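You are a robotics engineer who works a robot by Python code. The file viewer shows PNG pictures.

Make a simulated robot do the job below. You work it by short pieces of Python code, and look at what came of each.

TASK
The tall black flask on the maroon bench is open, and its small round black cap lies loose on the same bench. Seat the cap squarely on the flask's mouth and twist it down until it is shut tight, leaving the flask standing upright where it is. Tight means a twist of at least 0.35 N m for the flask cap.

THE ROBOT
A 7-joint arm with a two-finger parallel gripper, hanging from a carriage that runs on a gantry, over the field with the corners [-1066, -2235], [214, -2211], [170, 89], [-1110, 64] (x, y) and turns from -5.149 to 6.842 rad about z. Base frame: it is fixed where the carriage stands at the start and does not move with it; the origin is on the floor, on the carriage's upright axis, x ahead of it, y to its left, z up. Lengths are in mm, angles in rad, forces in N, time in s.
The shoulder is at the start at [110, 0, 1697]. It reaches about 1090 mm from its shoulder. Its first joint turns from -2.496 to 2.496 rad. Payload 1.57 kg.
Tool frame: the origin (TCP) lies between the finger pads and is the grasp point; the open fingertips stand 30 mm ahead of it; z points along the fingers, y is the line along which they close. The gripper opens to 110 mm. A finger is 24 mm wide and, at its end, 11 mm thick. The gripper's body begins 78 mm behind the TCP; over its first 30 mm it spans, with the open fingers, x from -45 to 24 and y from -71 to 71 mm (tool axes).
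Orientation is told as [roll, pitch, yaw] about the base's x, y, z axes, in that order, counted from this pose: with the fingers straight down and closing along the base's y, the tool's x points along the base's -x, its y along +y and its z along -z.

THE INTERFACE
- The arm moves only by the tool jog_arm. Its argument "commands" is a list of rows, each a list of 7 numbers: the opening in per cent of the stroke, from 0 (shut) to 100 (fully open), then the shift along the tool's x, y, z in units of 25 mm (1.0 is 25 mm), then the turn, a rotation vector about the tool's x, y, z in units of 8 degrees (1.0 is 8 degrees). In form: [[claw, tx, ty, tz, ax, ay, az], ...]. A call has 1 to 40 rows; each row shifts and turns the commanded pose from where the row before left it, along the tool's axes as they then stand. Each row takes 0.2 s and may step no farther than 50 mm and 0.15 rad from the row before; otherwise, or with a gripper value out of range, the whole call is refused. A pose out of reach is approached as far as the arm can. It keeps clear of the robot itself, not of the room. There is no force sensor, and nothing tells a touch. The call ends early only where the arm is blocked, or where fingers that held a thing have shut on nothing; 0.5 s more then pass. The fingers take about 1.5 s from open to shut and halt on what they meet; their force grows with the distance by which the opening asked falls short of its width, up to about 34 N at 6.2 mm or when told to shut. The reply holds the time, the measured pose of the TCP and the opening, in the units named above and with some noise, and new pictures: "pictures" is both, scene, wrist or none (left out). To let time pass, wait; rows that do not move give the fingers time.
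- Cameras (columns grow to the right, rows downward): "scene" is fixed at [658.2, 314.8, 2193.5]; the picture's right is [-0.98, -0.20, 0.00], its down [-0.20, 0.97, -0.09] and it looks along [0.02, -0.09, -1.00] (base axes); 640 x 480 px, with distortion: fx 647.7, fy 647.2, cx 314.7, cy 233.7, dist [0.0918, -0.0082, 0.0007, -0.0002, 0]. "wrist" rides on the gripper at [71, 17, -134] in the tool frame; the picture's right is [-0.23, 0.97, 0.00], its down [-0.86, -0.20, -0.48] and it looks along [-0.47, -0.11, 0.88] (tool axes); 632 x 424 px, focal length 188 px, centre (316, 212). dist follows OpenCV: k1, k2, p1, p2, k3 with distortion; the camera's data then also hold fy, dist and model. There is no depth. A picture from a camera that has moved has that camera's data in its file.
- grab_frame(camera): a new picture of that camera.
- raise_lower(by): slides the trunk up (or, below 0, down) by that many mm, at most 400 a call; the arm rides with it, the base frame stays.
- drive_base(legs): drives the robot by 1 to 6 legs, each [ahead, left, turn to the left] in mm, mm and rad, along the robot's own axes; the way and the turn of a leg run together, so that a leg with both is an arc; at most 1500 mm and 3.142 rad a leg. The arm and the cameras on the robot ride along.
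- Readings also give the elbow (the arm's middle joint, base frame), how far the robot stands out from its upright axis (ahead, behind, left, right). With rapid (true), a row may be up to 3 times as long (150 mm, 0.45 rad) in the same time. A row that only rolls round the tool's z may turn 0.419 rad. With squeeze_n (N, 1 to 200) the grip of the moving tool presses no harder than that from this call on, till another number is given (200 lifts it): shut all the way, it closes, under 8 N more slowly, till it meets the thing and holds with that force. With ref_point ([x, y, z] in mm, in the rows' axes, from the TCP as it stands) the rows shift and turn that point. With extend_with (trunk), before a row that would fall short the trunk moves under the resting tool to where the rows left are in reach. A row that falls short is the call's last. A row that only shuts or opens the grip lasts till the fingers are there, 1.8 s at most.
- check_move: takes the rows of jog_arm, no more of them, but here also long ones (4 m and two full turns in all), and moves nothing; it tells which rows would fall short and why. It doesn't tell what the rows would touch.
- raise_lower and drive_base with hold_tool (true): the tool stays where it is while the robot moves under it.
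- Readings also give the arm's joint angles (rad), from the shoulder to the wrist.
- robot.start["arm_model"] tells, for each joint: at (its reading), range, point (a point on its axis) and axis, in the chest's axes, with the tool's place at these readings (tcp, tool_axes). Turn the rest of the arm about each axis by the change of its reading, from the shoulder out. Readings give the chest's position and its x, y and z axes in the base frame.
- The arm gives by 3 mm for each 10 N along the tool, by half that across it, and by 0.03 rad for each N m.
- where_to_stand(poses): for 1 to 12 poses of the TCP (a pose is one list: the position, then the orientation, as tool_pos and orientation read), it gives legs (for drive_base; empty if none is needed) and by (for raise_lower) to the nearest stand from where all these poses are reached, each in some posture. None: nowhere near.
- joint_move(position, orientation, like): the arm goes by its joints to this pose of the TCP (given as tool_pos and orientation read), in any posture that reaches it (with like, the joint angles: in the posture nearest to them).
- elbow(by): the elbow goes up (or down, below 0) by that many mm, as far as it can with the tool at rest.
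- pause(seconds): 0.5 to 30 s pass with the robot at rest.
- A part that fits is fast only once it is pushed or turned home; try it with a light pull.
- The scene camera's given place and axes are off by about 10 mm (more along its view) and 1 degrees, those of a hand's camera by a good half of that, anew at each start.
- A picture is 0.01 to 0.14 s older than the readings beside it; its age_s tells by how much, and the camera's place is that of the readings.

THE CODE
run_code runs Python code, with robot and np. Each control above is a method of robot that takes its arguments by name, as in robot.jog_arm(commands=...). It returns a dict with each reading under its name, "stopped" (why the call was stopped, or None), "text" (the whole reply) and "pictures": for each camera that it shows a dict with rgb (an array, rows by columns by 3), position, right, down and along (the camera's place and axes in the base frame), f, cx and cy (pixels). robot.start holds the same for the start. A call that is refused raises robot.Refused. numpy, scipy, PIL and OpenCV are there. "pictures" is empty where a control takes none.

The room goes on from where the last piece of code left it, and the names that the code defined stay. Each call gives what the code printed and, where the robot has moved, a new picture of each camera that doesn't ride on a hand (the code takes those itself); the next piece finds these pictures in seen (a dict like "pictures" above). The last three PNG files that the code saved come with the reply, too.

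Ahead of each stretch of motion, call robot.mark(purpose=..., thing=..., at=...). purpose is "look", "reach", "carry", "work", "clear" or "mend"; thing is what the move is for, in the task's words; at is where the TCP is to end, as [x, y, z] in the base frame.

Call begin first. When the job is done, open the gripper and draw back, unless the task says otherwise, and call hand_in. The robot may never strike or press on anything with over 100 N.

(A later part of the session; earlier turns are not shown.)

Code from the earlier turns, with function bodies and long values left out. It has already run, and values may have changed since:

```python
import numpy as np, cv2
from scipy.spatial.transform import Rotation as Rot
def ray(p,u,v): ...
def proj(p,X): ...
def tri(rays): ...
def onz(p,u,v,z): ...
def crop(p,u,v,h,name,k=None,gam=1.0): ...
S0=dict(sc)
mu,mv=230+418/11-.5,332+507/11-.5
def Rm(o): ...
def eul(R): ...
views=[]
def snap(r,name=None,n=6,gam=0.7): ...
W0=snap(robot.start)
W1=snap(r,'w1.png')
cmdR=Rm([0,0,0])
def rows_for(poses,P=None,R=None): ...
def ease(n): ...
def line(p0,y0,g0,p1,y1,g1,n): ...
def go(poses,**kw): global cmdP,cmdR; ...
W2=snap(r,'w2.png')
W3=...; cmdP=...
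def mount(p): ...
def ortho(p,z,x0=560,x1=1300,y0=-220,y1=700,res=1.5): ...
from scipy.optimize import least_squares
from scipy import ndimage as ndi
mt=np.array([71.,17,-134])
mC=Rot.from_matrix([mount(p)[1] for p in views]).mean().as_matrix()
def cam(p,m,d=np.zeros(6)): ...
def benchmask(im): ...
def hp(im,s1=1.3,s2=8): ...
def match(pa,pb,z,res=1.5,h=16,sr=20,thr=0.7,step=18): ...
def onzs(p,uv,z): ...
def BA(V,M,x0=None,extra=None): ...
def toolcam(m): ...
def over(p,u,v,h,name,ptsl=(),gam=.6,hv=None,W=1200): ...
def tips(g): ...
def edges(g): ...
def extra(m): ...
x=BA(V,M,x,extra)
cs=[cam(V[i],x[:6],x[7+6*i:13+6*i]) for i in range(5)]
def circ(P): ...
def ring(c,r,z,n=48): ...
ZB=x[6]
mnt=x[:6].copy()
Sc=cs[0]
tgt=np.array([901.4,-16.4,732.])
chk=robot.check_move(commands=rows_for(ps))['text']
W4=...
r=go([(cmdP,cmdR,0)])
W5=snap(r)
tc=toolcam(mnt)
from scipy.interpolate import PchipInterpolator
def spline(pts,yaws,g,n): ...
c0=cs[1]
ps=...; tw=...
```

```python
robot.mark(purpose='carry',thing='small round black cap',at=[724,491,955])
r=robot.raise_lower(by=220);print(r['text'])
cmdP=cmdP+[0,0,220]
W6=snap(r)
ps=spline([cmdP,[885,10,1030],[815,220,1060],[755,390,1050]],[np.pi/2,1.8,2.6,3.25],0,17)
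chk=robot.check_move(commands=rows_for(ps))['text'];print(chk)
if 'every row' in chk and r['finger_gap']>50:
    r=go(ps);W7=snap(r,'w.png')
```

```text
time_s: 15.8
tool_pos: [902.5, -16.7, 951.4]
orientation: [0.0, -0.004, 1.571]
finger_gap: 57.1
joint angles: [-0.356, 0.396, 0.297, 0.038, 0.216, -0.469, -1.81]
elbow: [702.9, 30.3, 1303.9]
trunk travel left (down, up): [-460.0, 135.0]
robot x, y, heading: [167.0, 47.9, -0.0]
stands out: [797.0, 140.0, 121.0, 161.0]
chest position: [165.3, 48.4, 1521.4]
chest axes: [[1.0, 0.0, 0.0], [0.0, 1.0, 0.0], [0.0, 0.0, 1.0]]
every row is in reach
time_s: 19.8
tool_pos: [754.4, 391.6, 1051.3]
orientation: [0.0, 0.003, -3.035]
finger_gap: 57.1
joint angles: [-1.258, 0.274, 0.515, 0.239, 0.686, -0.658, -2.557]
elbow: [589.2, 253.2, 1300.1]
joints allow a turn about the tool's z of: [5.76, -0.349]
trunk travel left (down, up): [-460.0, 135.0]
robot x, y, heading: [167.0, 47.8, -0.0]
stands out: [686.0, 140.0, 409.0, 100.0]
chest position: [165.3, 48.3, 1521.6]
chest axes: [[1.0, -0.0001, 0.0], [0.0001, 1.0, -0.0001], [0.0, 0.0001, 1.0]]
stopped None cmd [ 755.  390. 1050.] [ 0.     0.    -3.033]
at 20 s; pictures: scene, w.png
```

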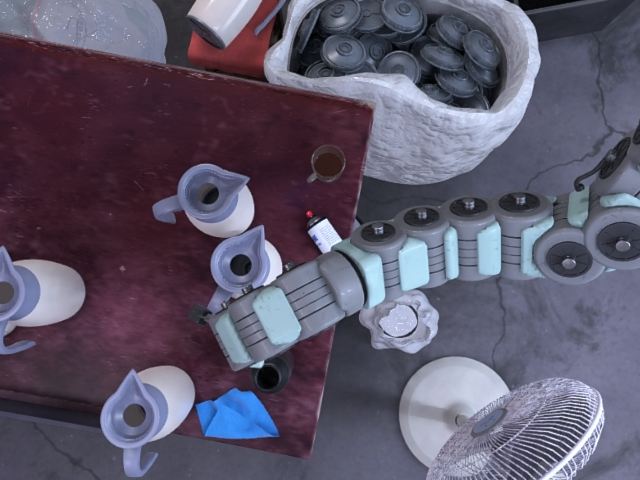

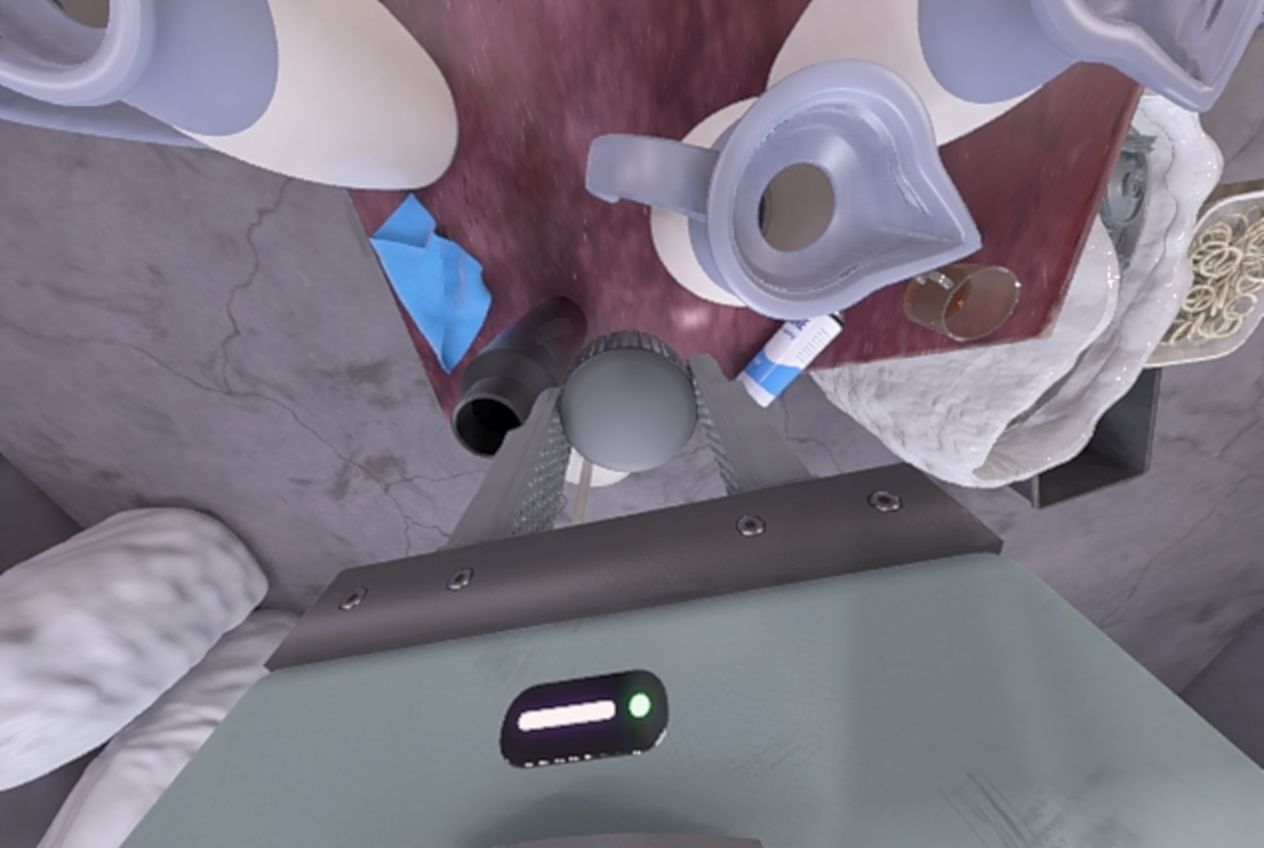

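```python
V=[S0,W0,W1,W2,W3,W4,W6,W7];x=np.r_[x[:37],np.zeros(18)]
def refit(V,x,its=2):
    n=len(V)
    for it in range(its):
        cs=[cam(V[i],x[:6],x[7+6*i:13+6*i]) for i in range(n)]
        M={(i,j):match(cs[i],cs[j],x[6],sr=6 if it==0 else 3,thr=.72,step=22) for i in range(n) for j in range(i+1,n)}
        print({k:len(v) for k,v in M.items()});x=BA(V,M,x,extra)
    return x,[cam(V[i],x[:6],x[7+6*i:13+6*i]) for i in range(n)]
x,cs=refit(V,x)
Sc=cs[0];c7=cs[7];ZB=x[6];mnt=x[:6].copy()
X,e=tri([ray(Sc,mu,mv),ray(c7,489/2-.5,425/2-.5)]);print(X,e)
over(W7,260,190,45,'a.png',[proj(c7,ring(X,24,X[2])),proj(c7,ring(X,37,ZB)),proj(c7,ring(X,37,X[2]-45))],gam=.5,W=1080)
over(W7,248,206,30,'b.png',gam=.5,W=1080)
```

```text
{(0, 1): 34, (0, 2): 55, (0, 3): 77, (0, 4): 55, (0, 5): 31, (0, 6): 77, (0, 7): 29, (1, 2): 29, (1, 3): 22, (1, 4): 11, (1, 5): 4, (1, 6): 13, (1, 7): 4, (2, 3): 48, (2, 4): 31, (2, 5): 14, (2, 6): 33, (2, 7): 7, (3, 4): 60, (3, 5): 35, (3, 6): 72, (3, 7): 7, (4, 5): 35, (4, 6): 58, (4, 7): 7, (5, 6): 33, (5, 7): 2, (6, 7): 6}
mount [-2.403 -0.684  1.721] [-12.383   5.516   1.107] z 698.3526444320141 sd [0.349 0.307 0.678] [0.732 0.882 1.834] 0.8679561500423646 rms 0.404138978266102
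[[-0.104 -0.125  0.084  1.606 -9.375  4.282]
 [ 0.439  0.612 -0.083  0.859 -0.919  0.916]
 [ 0.114  0.135 -0.059  0.465 -0.954  1.234]
 [-0.251 -0.472 -0.032 -0.305  0.622  0.831]
 [-0.149  0.114 -0.441 -0.624 -0.516 -0.423]
 [-0.08  -1.085 -0.007 -0.226 -0.288 -0.726]
 [-0.097  0.468  0.423 -0.668  0.261 -0.249]
 [ 0.025  0.227  0.198  0.843 -0.334 -1.318]]
{(0, 1): 36, (0, 2): 60, (0, 3): 75, (0, 4): 57, (0, 5): 37, (0, 6): 77, (0, 7): 31, (1, 2): 29, (1, 3): 23, (1, 4): 13, (1, 5): 4, (1, 6): 15, (1, 7): 5, (2, 3): 49, (2, 4): 33, (2, 5): 15, (2, 6): 36, (2, 7): 7, (3, 4): 60, (3, 5): 40, (3, 6): 71, (3, 7): 7, (4, 5): 39, (4, 6): 58, (4, 7): 7, (5, 6): 36, (5, 7): 3, (6, 7): 7}
mount [-2.46  -0.684  1.708] [-12.495   5.809   1.302] z 698.1242748822982 sd [0.344 0.306 0.677] [0.731 0.857 1.816] 0.8661803181263924 rms 0.36819864832843857
[[-0.598 -2.563  0.446  3.186 -9.655  4.325]
 [ 0.492  0.636 -0.326  0.728 -0.75   1.16 ]
 [ 0.09   0.126  0.269 -0.057 -0.895  1.181]
 [-0.122 -0.413  0.034 -0.366  0.933  0.837]
 [-0.174  0.086 -0.342 -0.658  0.138 -0.474]
 [-0.217 -1.088 -0.08  -0.537 -0.24  -0.954]
 [-0.094  0.432  0.305 -0.408  0.206 -0.225]
 [ 0.025  0.227  0.139  1.082  0.056 -1.286]]
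[723.127 485.53  970.202] [0.4, 0.4]
at 20 s; pictures: a.png, b.png
```

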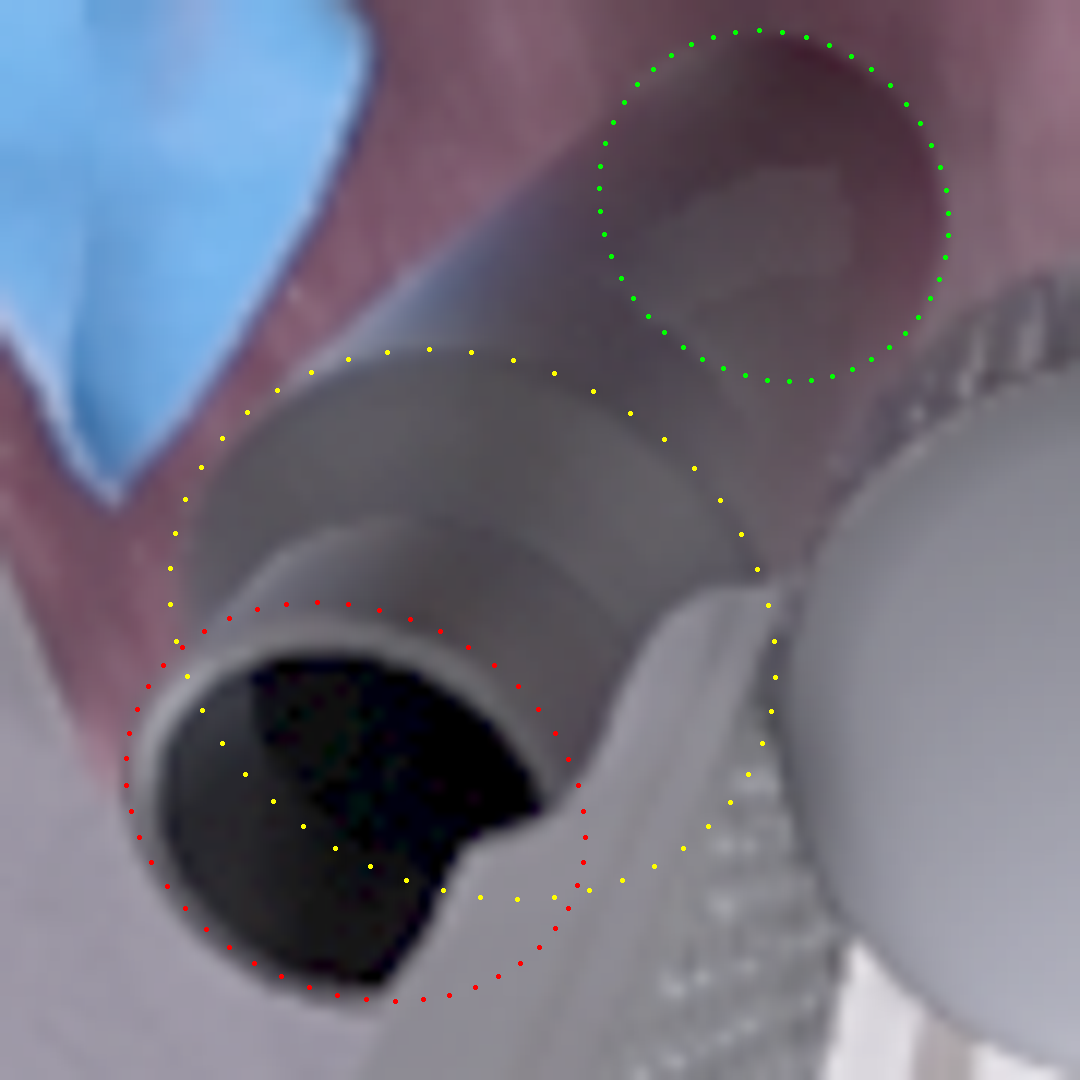

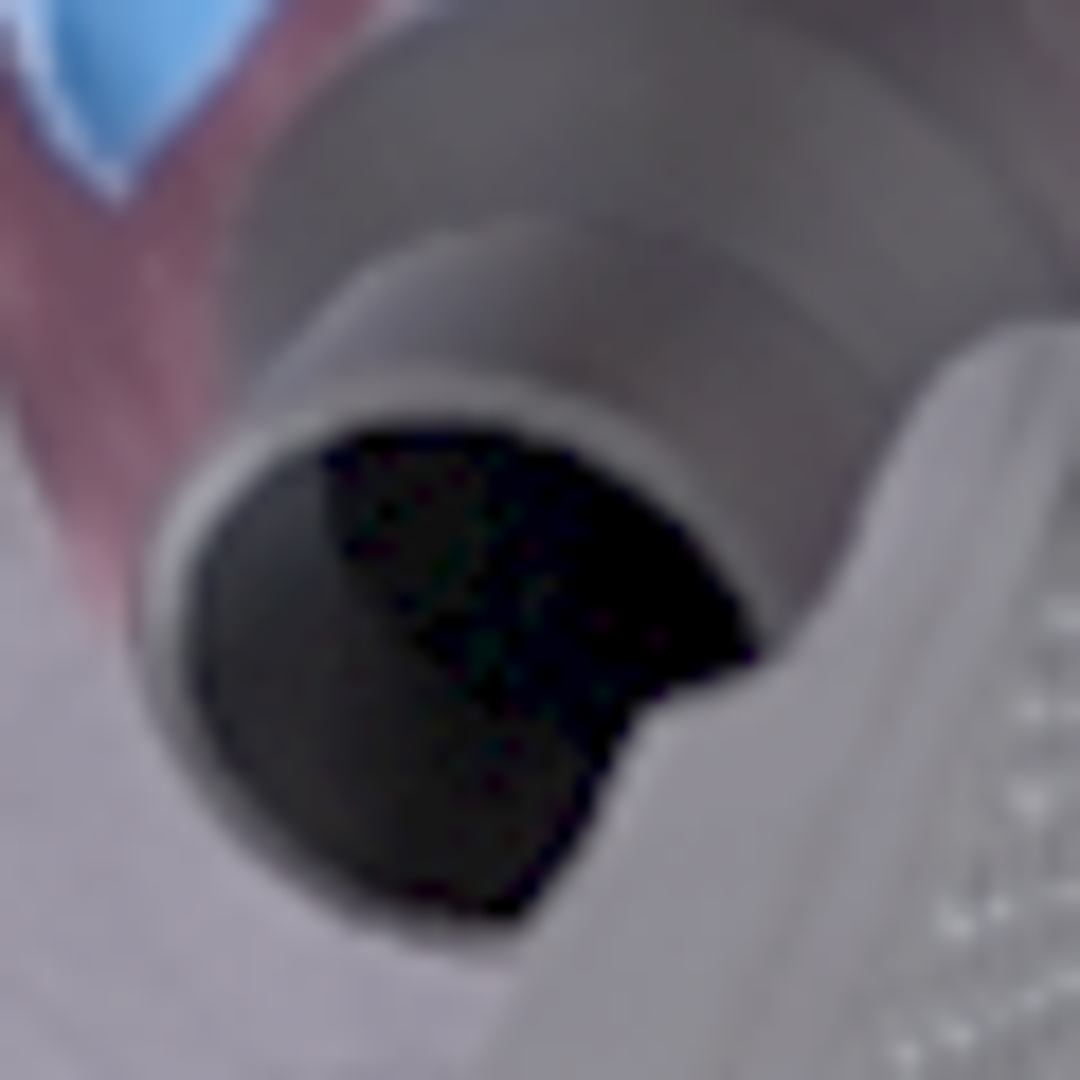

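```python
def rim_edges(p,c,cen,r,z,angs,sign=1,span=3.,thr=3):
    g=p['rgb'].astype(np.float32).mean(2);out=[]
    rs=np.arange(r-span,r+span+.01,.1)
    for a in angs:
        P=np.c_[cen[0]+rs*np.cos(a),cen[1]+rs*np.sin(a),np.full(len(rs),z)];uv=proj(c,P)
        v=ndi.map_coordinates(g,uv[:,::-1].T,order=3);d=sign*ndi.gaussian_filter1d(v,3,order=1)*10;i=d.argmax()
        if 2<i<len(rs)-3 and d[i]>thr:out.append(uv[i])
    return np.array(out)
angs=np.arange(0,2*np.pi,.1)
e7=rim_edges(W7,c7,X,20.5,X[2],angs)
e7=np.array([q for q in e7 if (q[0]+.5-218)*18+(q[1]+.5-176)*18<1370])
eS=rim_edges(S0,Sc,X,20.5,X[2],angs,thr=2)
def f(q):return np.r_[np.linalg.norm(onzs(c7,e7,q[2])[:,:2]-q[:2],axis=1)-q[3],np.linalg.norm(onzs(Sc,eS,q[2])[:,:2]-q[:2],axis=1)-q[4]]
s_=least_squares(f,np.r_[X,20.5,20.5],loss='soft_l1',f_scale=.3);F=s_.x;print(F,np.std(s_.fun),len(e7),len(eS))
print(circ(onzs(c7,e7,F[2])),circ(onzs(Sc,eS,F[2])))
over(W7,260,190,45,'a.png',[proj(c7,ring(F,F[3],F[2])),proj(c7,ring(F,36.5,ZB)),proj(c7,ring(F,36.5,F[2]-47)),e7,proj(c7,ring(F,23.3,F[2]-24))],gam=.5,W=1080)
over(S0,270,372,32,'b.png',[proj(Sc,ring(F,36.5,ZB)),proj(Sc,ring(F,36.5,F[2]-47)),proj(Sc,ring(F,F[4],F[2])),eS],gam=.5,W=840)
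over(W0,590,85,42,'c.png',[proj(cs[1],ring(F,36.5,ZB)),proj(cs[1],ring(F,36.5,ZB+60))],gam=.5,W=840)
tc=toolcam(mnt)
for p in (W5,W6,W7):
    ec=rim_edges(p,tc,[0,0],29,9.5,np.r_[np.arange(-.7,.7,.05),np.arange(2.3,4,.05)],sign=-1,span=2,thr=1);print(circ(onzs(tc,ec,9.5)))
```

```text
[723.242 484.302 974.37   20.498  20.743] 0.45879851740098604 43 63
(array([723.289, 484.343]), np.float64(20.475884462911523), np.float64(0.11574824871469828)) (array([723.23 , 484.183]), np.float64(20.70974840577714), np.float64(0.579969207527766))
(array([-0.415,  0.409]), np.float64(29.3017599773177), np.float64(0.5111856006376162))
(array([ 0.976, -0.011]), np.float64(28.47142014969727), np.float64(0.777132752245774))
(array([-0.146,  0.477]), np.float64(28.83006623639811), np.float64(0.9228307091511652))
at 20 s; pictures: a.png, b.png, c.png
```

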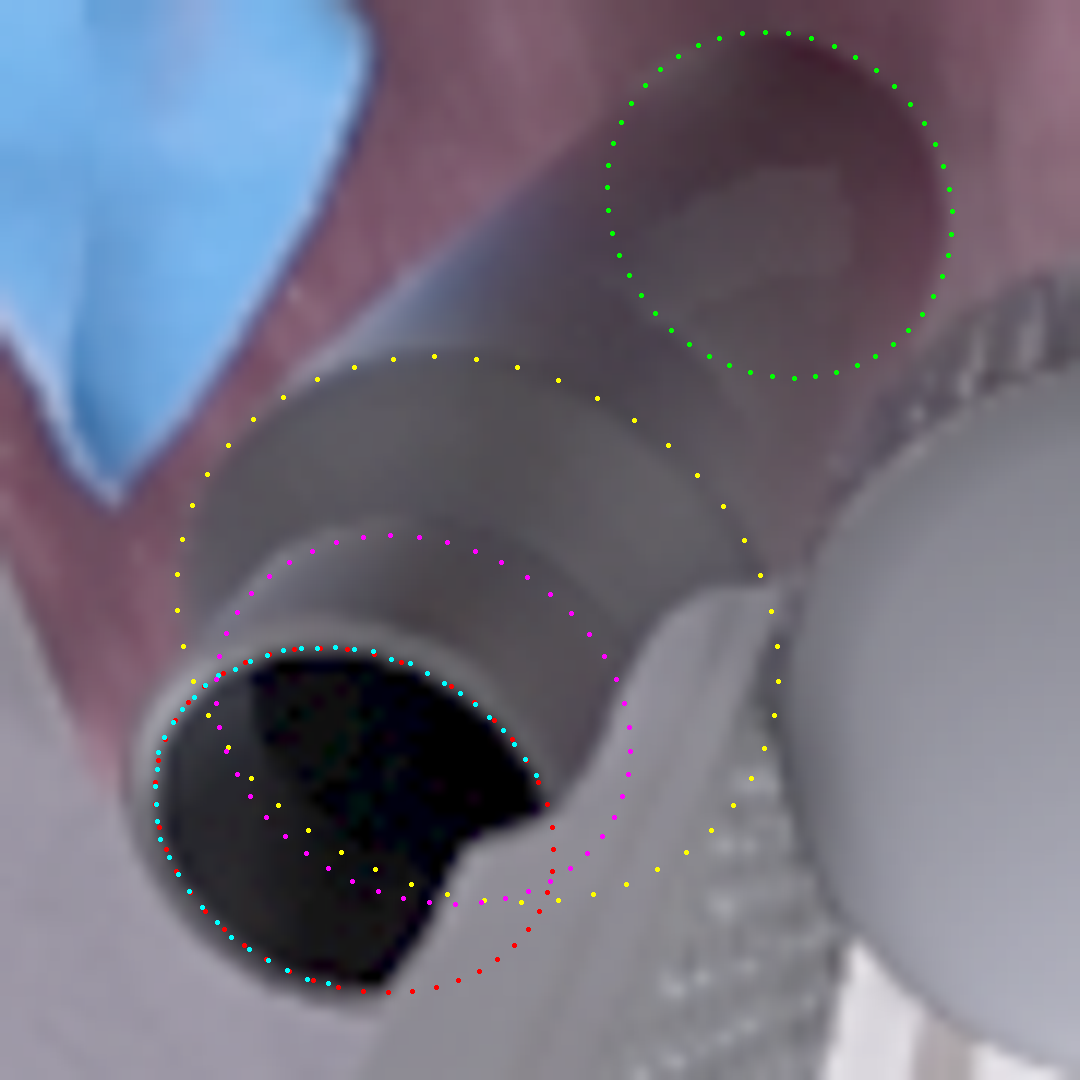

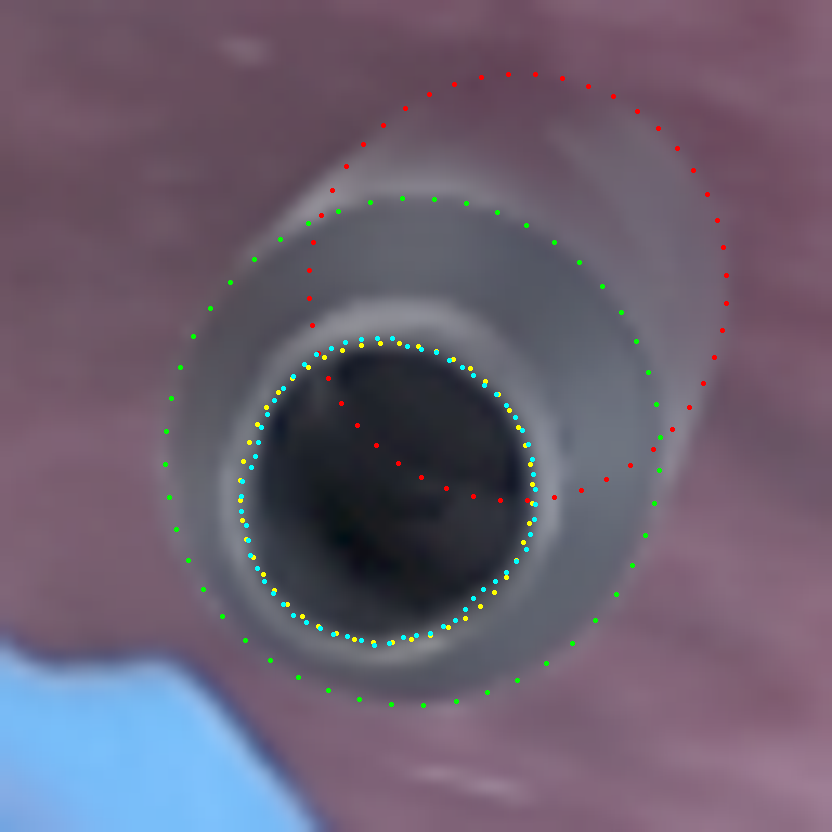

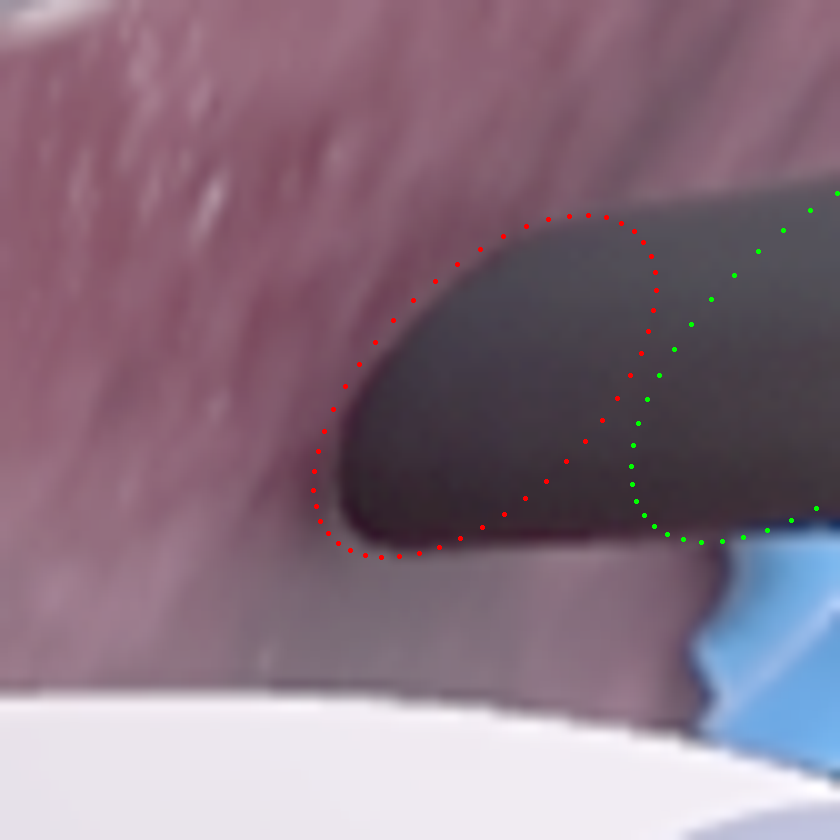

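```python
robot.mark(purpose='carry',thing='small round black cap',at=[723,485,992])
ps=line(cmdP,3.25,0,[723.5,484,1032],3.7,0,7)
chk=robot.check_move(commands=rows_for(ps+[(np.array([723.5,484,975]),Rm([0,0,3.7-a]),0) for a in np.arange(0,5.6,.5)]))['text'];print(chk)
if 'every row' in chk:
    r=go(ps);W8=snap(r,'w.png',n=10)
    c8=cam(W8,mnt)
    over(W8,316,175,50,'a.png',[proj(c8,ring(F,23.3,F[2])),proj(c8,ring(F,36.5,ZB)),proj(c8,ring(F,36.5,F[2]-48)),proj(c8,ring(F,23.3,F[2]-27))],gam=.5,W=1100)
    over(W8,316,175,50,'b.png',gam=.5,W=1100)
```

```text
every row is in reach
time_s: 21.7
tool_pos: [721.4, 483.6, 1031.1]
orientation: [0.004, 0.004, -2.582]
finger_gap: 57.1
joint angles: [-1.234, 0.328, 0.344, 0.202, 0.372, -0.627, -2.95]
elbow: [561.8, 335.6, 1298.2]
joints allow a turn about the tool's z of: [6.109, 0.0]
trunk travel left (down, up): [-460.0, 135.0]
robot x, y, heading: [167.0, 47.8, -0.0]
stands out: [648.0, 140.0, 502.0, 100.0]
chest position: [165.2, 48.3, 1521.6]
chest axes: [[1.0, 0.0, -0.0001], [0.0, 1.0, -0.0001], [0.0001, 0.0001, 1.0]]
stopped None cmd [ 723.5  484.  1032. ] [ 0.     0.    -2.583]
at 22 s; pictures: scene, w.png, a.png, b.png
```

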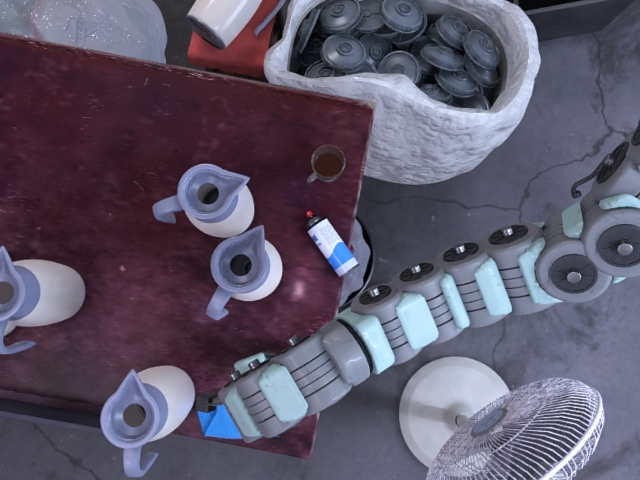

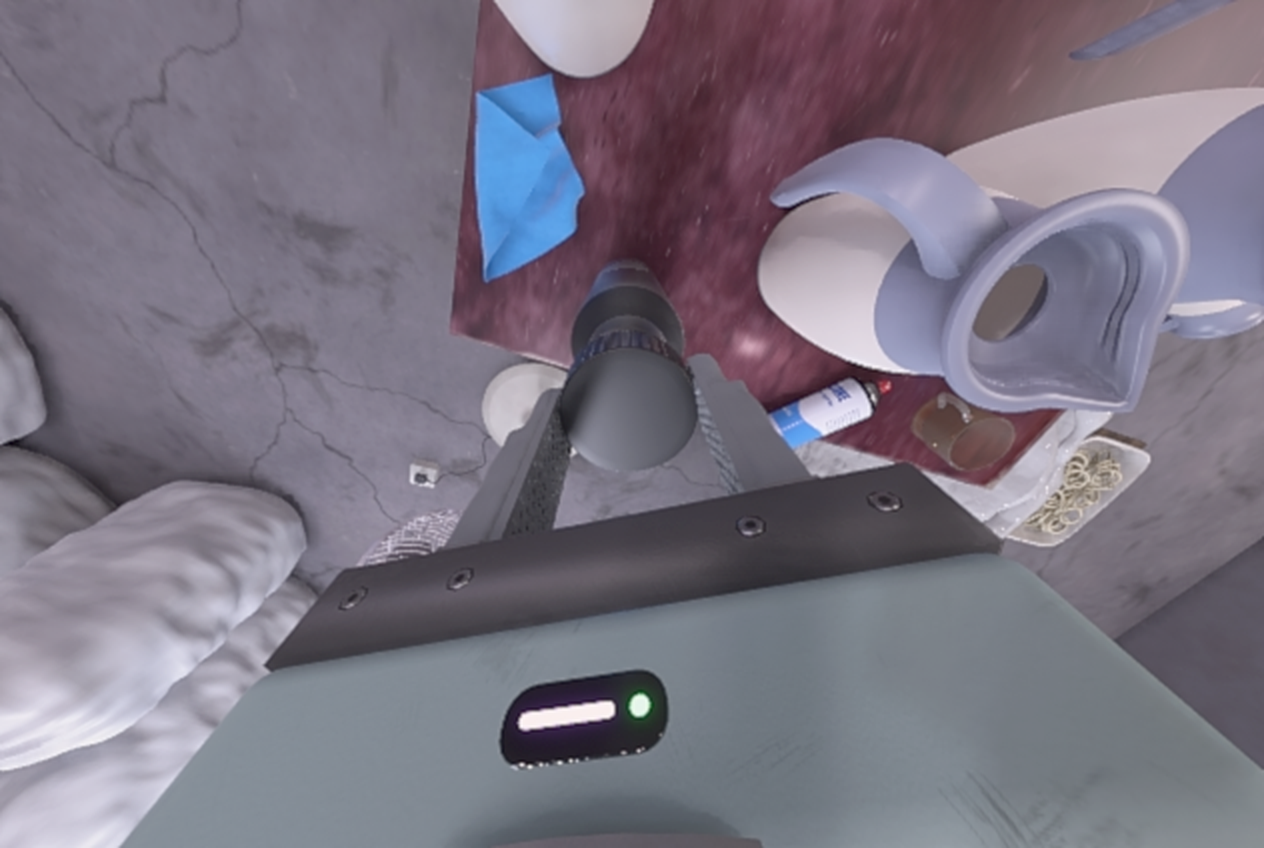

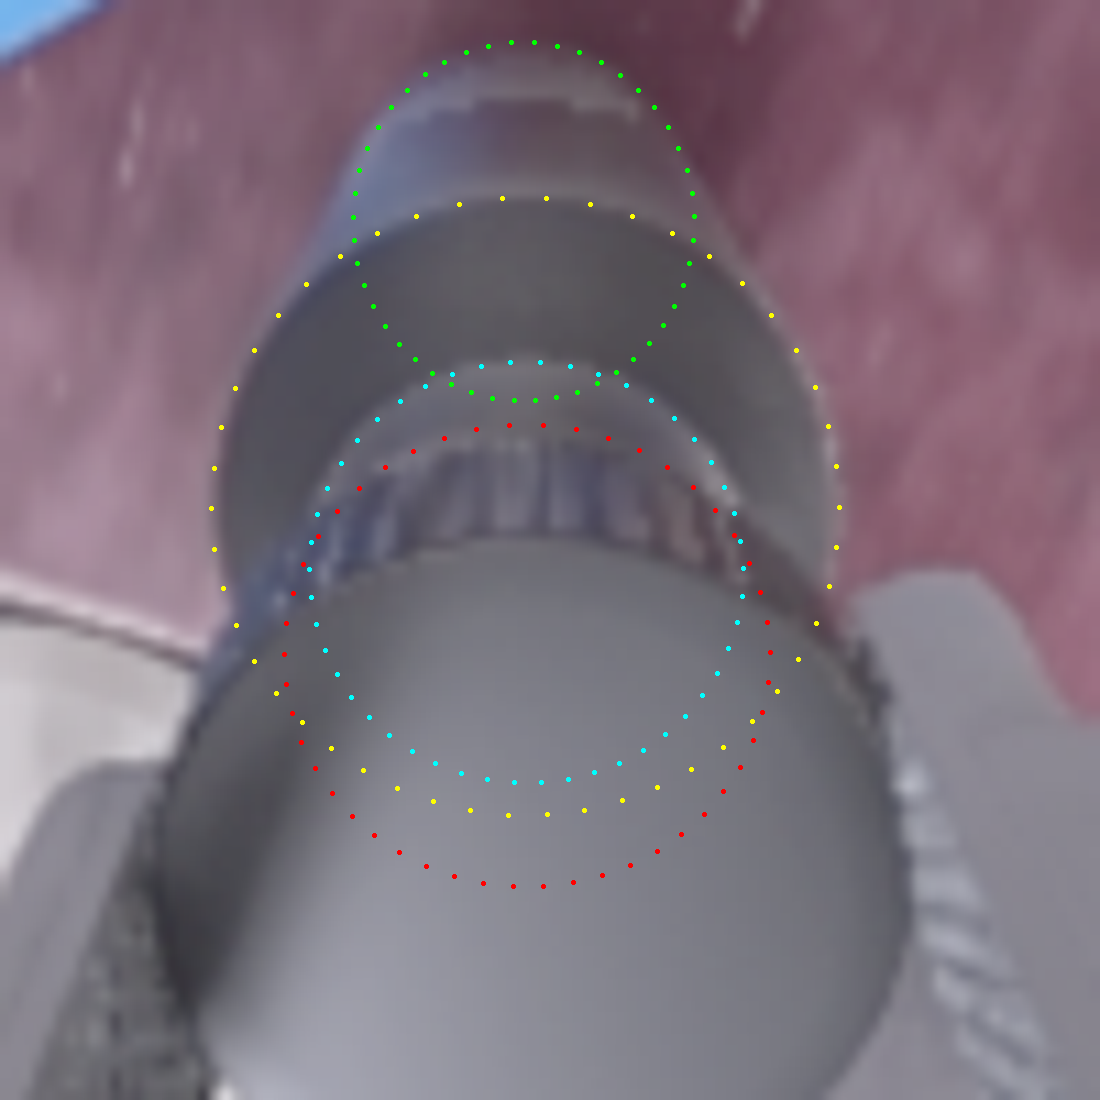

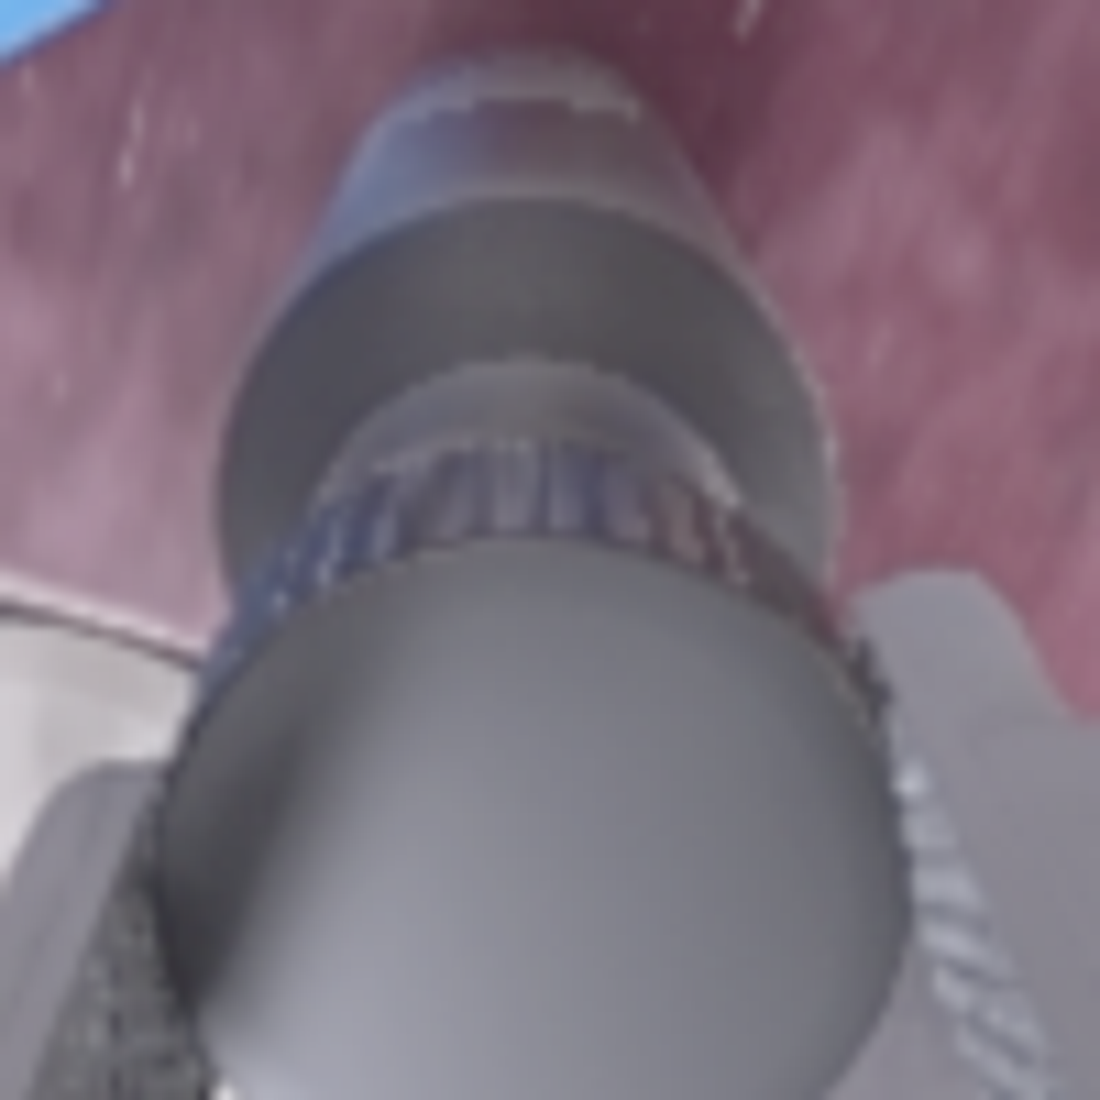

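```python
yaw=3.7
log=[]
def wrap(a):return (a+np.pi)%(2*np.pi)-np.pi
def gq(poses,**kw):
    global cmdP,cmdR
    r=robot.jog_arm(commands=rows_for(poses),**kw)
    cmdP=np.array(poses[-1][0],float);cmdR=poses[-1][1]
    eo=wrap(np.array(r['orientation'])-eul(cmdR))
    print('t',r['time_s'],'cmd',cmdP,round(eul(cmdR)[2],3),'pos',r['tool_pos'],'err',np.array(r['tool_pos'])-cmdP,'oerr',eo,'gap',r['finger_gap'],r['joint angles'],r['stopped'])
    log.append((cmdP.copy(),eul(cmdR),r));return r
tgt=np.array([724.3,484.5,1004.])
ps=[(np.r_[cmdP[:2]+(tgt[:2]-cmdP[:2])*min(1,s*2.5),cmdP[2]+(tgt[2]-cmdP[2])*s],Rm([0,0,yaw]),0) for s in ease(6)]
r=gq(ps)
def show(r,name='a.png'):
    p=snap(r,n=8);c=cam(p,mnt)
    over(p,316,185,55,name,[proj(tc,ring([0,0],29,9.5)),proj(c,ring(F,36.5,ZB)),proj(c,ring(F,36.5,F[2]-48)),proj(c,ring(F,23.3,F[2]-27))],gam=.5,W=1100);return p
W9=show(r)
```

```text
t 23.1 cmd [ 724.3  484.5 1004. ] -2.583 pos [726.3, 483.6, 1007.4] err [ 2.  -0.9  3.4] oerr [ 0.    -0.001  0.003] gap 57.1 [-1.243, 0.34, 0.335, 0.162, 0.337, -0.588, -2.986] None
at 23 s; pictures: scene, a.png
```

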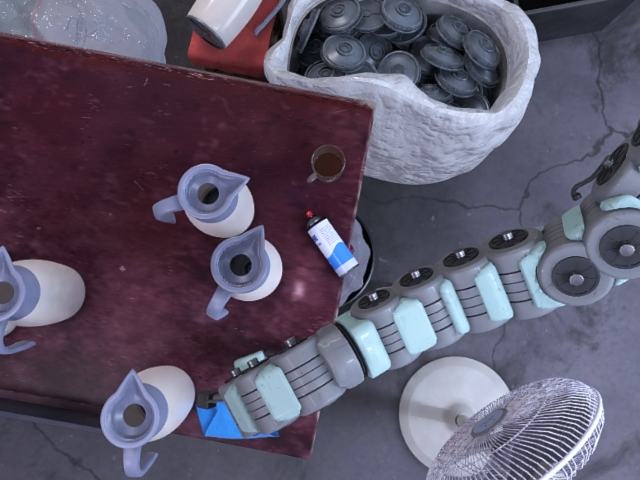

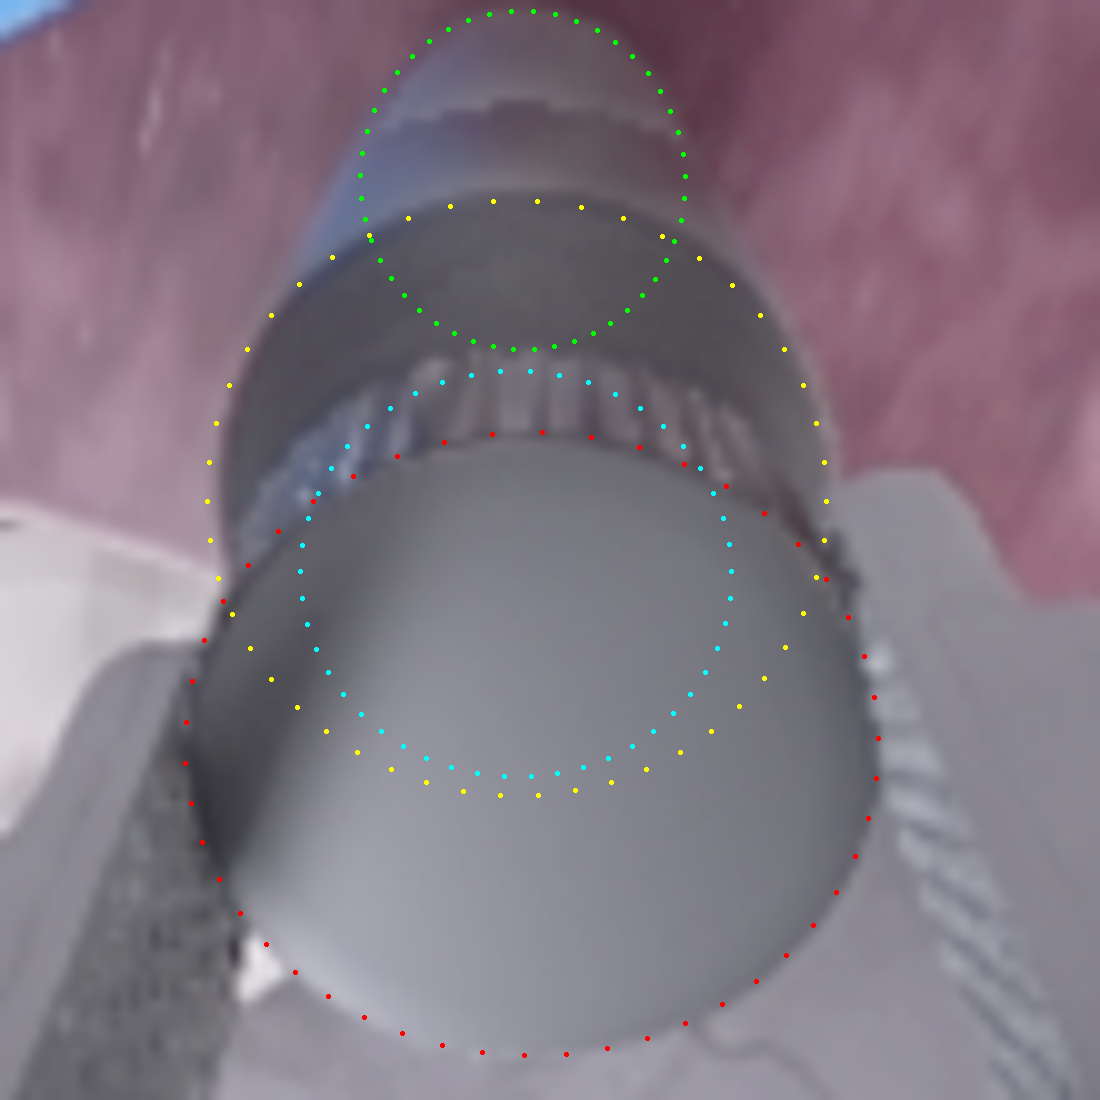

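```python
for p in views: t,C=mount(p);print(t,Rot.from_matrix(C@mC.T).as_rotvec()*1e3)
def campose(n=10,pr=False):
    o=[]
    for i in range(n):
        g=robot.grab_frame(camera='wrist');p=g['pictures']['wrist'];C=Rot.from_matrix(np.stack([p['right'],p['down'],p['along']],1)).as_matrix();R=C@mC.T
        o.append(np.r_[p['position']-R@mt,eul(R)*1e3])
    if pr:print(np.array(o),g['text'],g['taken'])
    return np.mean(o,0)
print(campose(8,True))
print(r['text'])
for p in (W7,W8,W9):
    c=cam(p,mnt);ya=p['ori'][2]+np.pi
    ee=rim_edges(p,c,F,36.5,F[2]-48,ya+np.arange(-1.6,1.3,.05),sign=1,span=3,thr=1.2)
    cc=circ(onzs(c,ee,F[2]-48));print(cc,len(ee),'rel',cc[0]-p['tcp'][:2])
```

```text
[  72.119   18.496 -131.819] [-0.527  0.799 -1.186]
[  73.417   16.694 -133.017] [-1.124 -0.914 -1.197]
[  70.731   17.618 -134.377] [0.225 0.053 1.477]
[  69.564   17.312 -132.518] [1.426 0.062 0.906]
[  71.365   17.774 -131.784] [ 1.488  0.373 -0.746]
[  70.529   18.014 -133.641] [ 1.362  1.07  -0.035]
[  69.362   18.814 -133.779] [ 1.499  2.158 -0.541]
[  71.27    15.327 -132.787] [2.31  0.487 0.989]
[  73.289   17.197 -133.84 ] [ 1.457 -2.374 -1.164]
[  71.036   13.823 -134.071] [ 1.647 -3.654  0.937]
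[[  724.085   486.299  1007.76     -1.644    -4.655 -2580.934]
 [  724.085   486.299  1007.76     -1.644    -4.655 -2580.934]
 [  724.085   486.299  1007.76     -1.644    -4.655 -2580.934]
 [  724.085   486.299  1007.76     -1.644    -4.655 -2580.934]
 [  724.085   486.299  1007.76     -1.644    -4.655 -2580.934]
 [  724.085   486.299  1007.76     -1.644    -4.655 -2580.934]
 [  724.085   486.299  1007.76     -1.644    -4.655 -2580.934]
 [  724.085   486.299  1007.76     -1.644    -4.655 -2580.934]] taken 
[  724.085   486.299  1007.76     -1.644    -4.655 -2580.934]
time_s: 23.1
tool_pos: [726.3, 483.6, 1007.4]
orientation: [0.0, -0.001, -2.58]
finger_gap: 57.1
joint angles: [-1.243, 0.34, 0.335, 0.162, 0.337, -0.588, -2.986]
elbow: [561.2, 342.8, 1293.9]
joints allow a turn about the tool's z of: [6.109, 0.0]
trunk travel left (down, up): [-460.0, 135.0]
robot x, y, heading: [167.0, 47.8, -0.0]
stands out: [652.0, 140.0, 502.0, 100.0]
chest position: [165.6, 48.4, 1521.8]
chest axes: [[1.0, 0.0, 0.0004], [0.0, 1.0, 0.0001], [-0.0004, -0.0001, 1.0]]
(array([723.541, 483.259]), np.float64(36.43907144458157), np.float64(0.513129374764826)) 48 rel [-30.859  91.659]
(array([724.023, 484.926]), np.float64(35.57953381380524), np.float64(0.1884643750660547)) 59 rel [2.623 1.326]
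(array([725.305, 484.224]), np.float64(35.73106239848283), np.float64(0.16530321272486548)) 59 rel [-0.995  0.624]
at 23 s; pictures: none, as the robot has not moved
```

```python
def fuse(p):
    q=dict(p);C=Rot.from_matrix(np.stack([p['right'],p['down'],p['along']],1)).as_matrix();R=C@mC.T
    Ra=Rot.from_matrix([R,Rm(p['ori'])]).mean().as_matrix()
    q['tcp']=(p['tcp']+p['position']-R@np.array([71.2,17.2,-133.6]))/2;q['ori']=eul(Ra);return q
V=[S0]+[fuse(p) for p in (W0,W1,W2,W3,W4,W6,W7,W8,W9)];x=np.r_[x[:55],np.zeros(12)]
x,cs=refit(V,x)
Sc=cs[0];c7,c8,c9=cs[7:10];ZB=x[6]
E={}
for n,p,c in (('7',W7,c7),('8',W8,c8),('9',W9,c9)):
    d=c['position'][:2]-F[:2];ya=np.arctan2(d[1],d[0])
    E[n]=rim_edges(p,c,F,36,F[2]-48,ya+np.arange(-1.5,1.5,.04),sign=1,span=2.5,thr=1.2)
E['n7']=rim_edges(W7,c7,F,23.3,F[2]-27,np.arctan2(*(c7['position'][:2]-F[:2])[::-1])+np.arange(-1.2,1.2,.05),sign=-1,span=2,thr=1.2)
E['n8']=rim_edges(W8,c8,F,23.3,F[2]-27,np.arctan2(*(c8['position'][:2]-F[:2])[::-1])+np.arange(-1.1,1.1,.05),sign=-1,span=2,thr=1.2)
over(W7,260,190,45,'a.png',[E['7'],E['n7']],gam=.5,W=900)
over(W8,316,175,45,'b.png',[E['8'],E['n8']],gam=.5,W=900)
for z in (918,922,926,930,934):
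    print(z,[ (np.round(a[0],1),round(a[1],1)) for a in [circ(onzs(c,E[n],z)) for n,c in (('7',c7),('8',c8),('9',c9))]])
for z in (966,970,974,978):print(z,circ(onzs(c7,e7,z)),circ(onzs(Sc,eS,z)))
for i in (8,9):
    d=x[7+6*i:13+6*i];R=Rot.from_rotvec(d[3:]).as_matrix()@Rm(V[i]['ori']);print('tcp',V[i]['tcp']+d[:3],eul(R))
```

```text
{(0, 1): 34, (0, 2): 55, (0, 3): 77, (0, 4): 55, (0, 5): 32, (0, 6): 77, (0, 7): 29, (0, 8): 26, (0, 9): 21, (1, 2): 28, (1, 3): 21, (1, 4): 11, (1, 5): 3, (1, 6): 14, (1, 7): 4, (1, 8): 3, (1, 9): 2, (2, 3): 47, (2, 4): 31, (2, 5): 14, (2, 6): 33, (2, 7): 7, (2, 8): 0, (2, 9): 0, (3, 4): 60, (3, 5): 36, (3, 6): 72, (3, 7): 7, (3, 8): 0, (3, 9): 0, (4, 5): 36, (4, 6): 58, (4, 7): 7, (4, 8): 0, (4, 9): 0, (5, 6): 32, (5, 7): 2, (5, 8): 0, (5, 9): 0, (6, 7): 6, (6, 8): 0, (6, 9): 0, (7, 8): 19, (7, 9): 15, (8, 9): 35}
mount [-2.469 -0.551  1.652] [-12.498   5.916   2.057] z 697.9375896654509 sd [0.342 0.292 0.667] [0.69  0.842 1.403] 0.7826275239663689 rms 0.4126819097358236
[[ -2.151   1.669  -0.414   0.785 -10.557   3.569]
 [  0.51    0.33    0.174   0.638  -1.533   0.623]
 [  0.424   0.345  -0.006  -0.034  -1.036   0.742]
 [ -0.39   -0.309  -0.579  -0.124   0.726   1.54 ]
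 [ -0.587  -0.316  -0.42   -0.856  -0.554  -0.059]
 [ -0.2    -0.675   0.395  -0.264  -0.209  -1.07 ]
 [  0.11    0.293   0.001  -0.378   0.167  -0.551]
 [ -0.163  -0.239   0.215  -0.448   0.098  -0.574]
 [ -0.061   0.322   0.297   0.233   0.229   0.594]
 [  0.361   0.245  -0.077   0.874  -1.268  -1.099]]
{(0, 1): 36, (0, 2): 60, (0, 3): 75, (0, 4): 57, (0, 5): 37, (0, 6): 77, (0, 7): 31, (0, 8): 28, (0, 9): 24, (1, 2): 30, (1, 3): 23, (1, 4): 13, (1, 5): 4, (1, 6): 15, (1, 7): 5, (1, 8): 4, (1, 9): 3, (2, 3): 48, (2, 4): 33, (2, 5): 15, (2, 6): 35, (2, 7): 7, (2, 8): 0, (2, 9): 0, (3, 4): 60, (3, 5): 39, (3, 6): 71, (3, 7): 7, (3, 8): 0, (3, 9): 0, (4, 5): 38, (4, 6): 58, (4, 7): 7, (4, 8): 0, (4, 9): 0, (5, 6): 36, (5, 7): 3, (5, 8): 0, (5, 9): 0, (6, 7): 7, (6, 8): 0, (6, 9): 0, (7, 8): 19, (7, 9): 17, (8, 9): 35}
mount [-2.466 -0.599  1.607] [-12.764   6.034   2.126] z 697.7303056646205 sd [0.335 0.29  0.666] [0.684 0.807 1.388] 0.7790844569120894 rms 0.36285881926098545
[[ -1.921  -1.194   0.072   2.651 -10.377   3.627]
 [  0.504   0.239  -0.046   0.503  -1.27    0.753]
 [  0.392   0.418   0.238  -0.744  -0.97    0.582]
 [ -0.227  -0.277  -0.487  -0.2     1.053   1.582]
 [ -0.609  -0.325  -0.229  -0.836   0.39   -0.122]
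 [ -0.336  -0.66    0.32   -0.474  -0.145  -1.231]
 [  0.129   0.266  -0.074  -0.2     0.207  -0.531]
 [ -0.107  -0.272   0.056  -0.092   0.446  -0.668]
 [ -0.079   0.339   0.389   0.304   0.35    0.737]
 [  0.339   0.274  -0.165   0.871  -1.237  -0.969]]
918 [(array([720.8, 486.7]), np.float64(37.3)), (array([722.3, 485. ]), np.float64(36.8)), (array([721.8, 485. ]), np.float64(37.1))]
922 [(array([722.3, 485.2]), np.float64(36.8)), (array([723.4, 485.4]), np.float64(36.2)), (array([723. , 485.4]), np.float64(36.4))]
926 [(array([723.9, 483.6]), np.float64(36.2)), (array([724.4, 485.7]), np.float64(35.6)), (array([724.3, 485.8]), np.float64(35.8))]
930 [(array([725.4, 482.1]), np.float64(35.7)), (array([725.5, 486.1]), np.float64(35.0)), (array([725.6, 486.3]), np.float64(35.1))]
934 [(array([727. , 480.5]), np.float64(35.1)), (array([726.6, 486.4]), np.float64(34.4)), (array([726.9, 486.7]), np.float64(34.4))]
966 (array([719.412, 488.773]), np.float64(21.2496827422077), np.float64(0.12010221576043083)) (array([723.342, 485.975]), np.float64(20.844432858022916), np.float64(0.5836727852206168))
970 (array([721.331, 486.831]), np.float64(20.858914713972037), np.float64(0.1178936130906103)) (array([723.123, 485.414]), np.float64(20.776512024928767), np.float64(0.5817709084889501))
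974 (array([723.25 , 484.889]), np.float64(20.46814668574226), np.float64(0.1156850104207734)) (array([722.905, 484.852]), np.float64(20.70859119180568), np.float64(0.579869031757265))
978 (array([725.17 , 482.947]), np.float64(20.077378657527394), np.float64(0.11347640775093668)) (array([722.686, 484.29 ]), np.float64(20.640670358678747), np.float64(0.5779671550255892))
tcp [ 722.031  484.453 1031.709] [ 0.003  0.003 -2.581]
tcp [ 725.395  485.256 1007.615] [-0.001 -0.001 -2.581]
at 23 s; pictures: a.png, b.png
```

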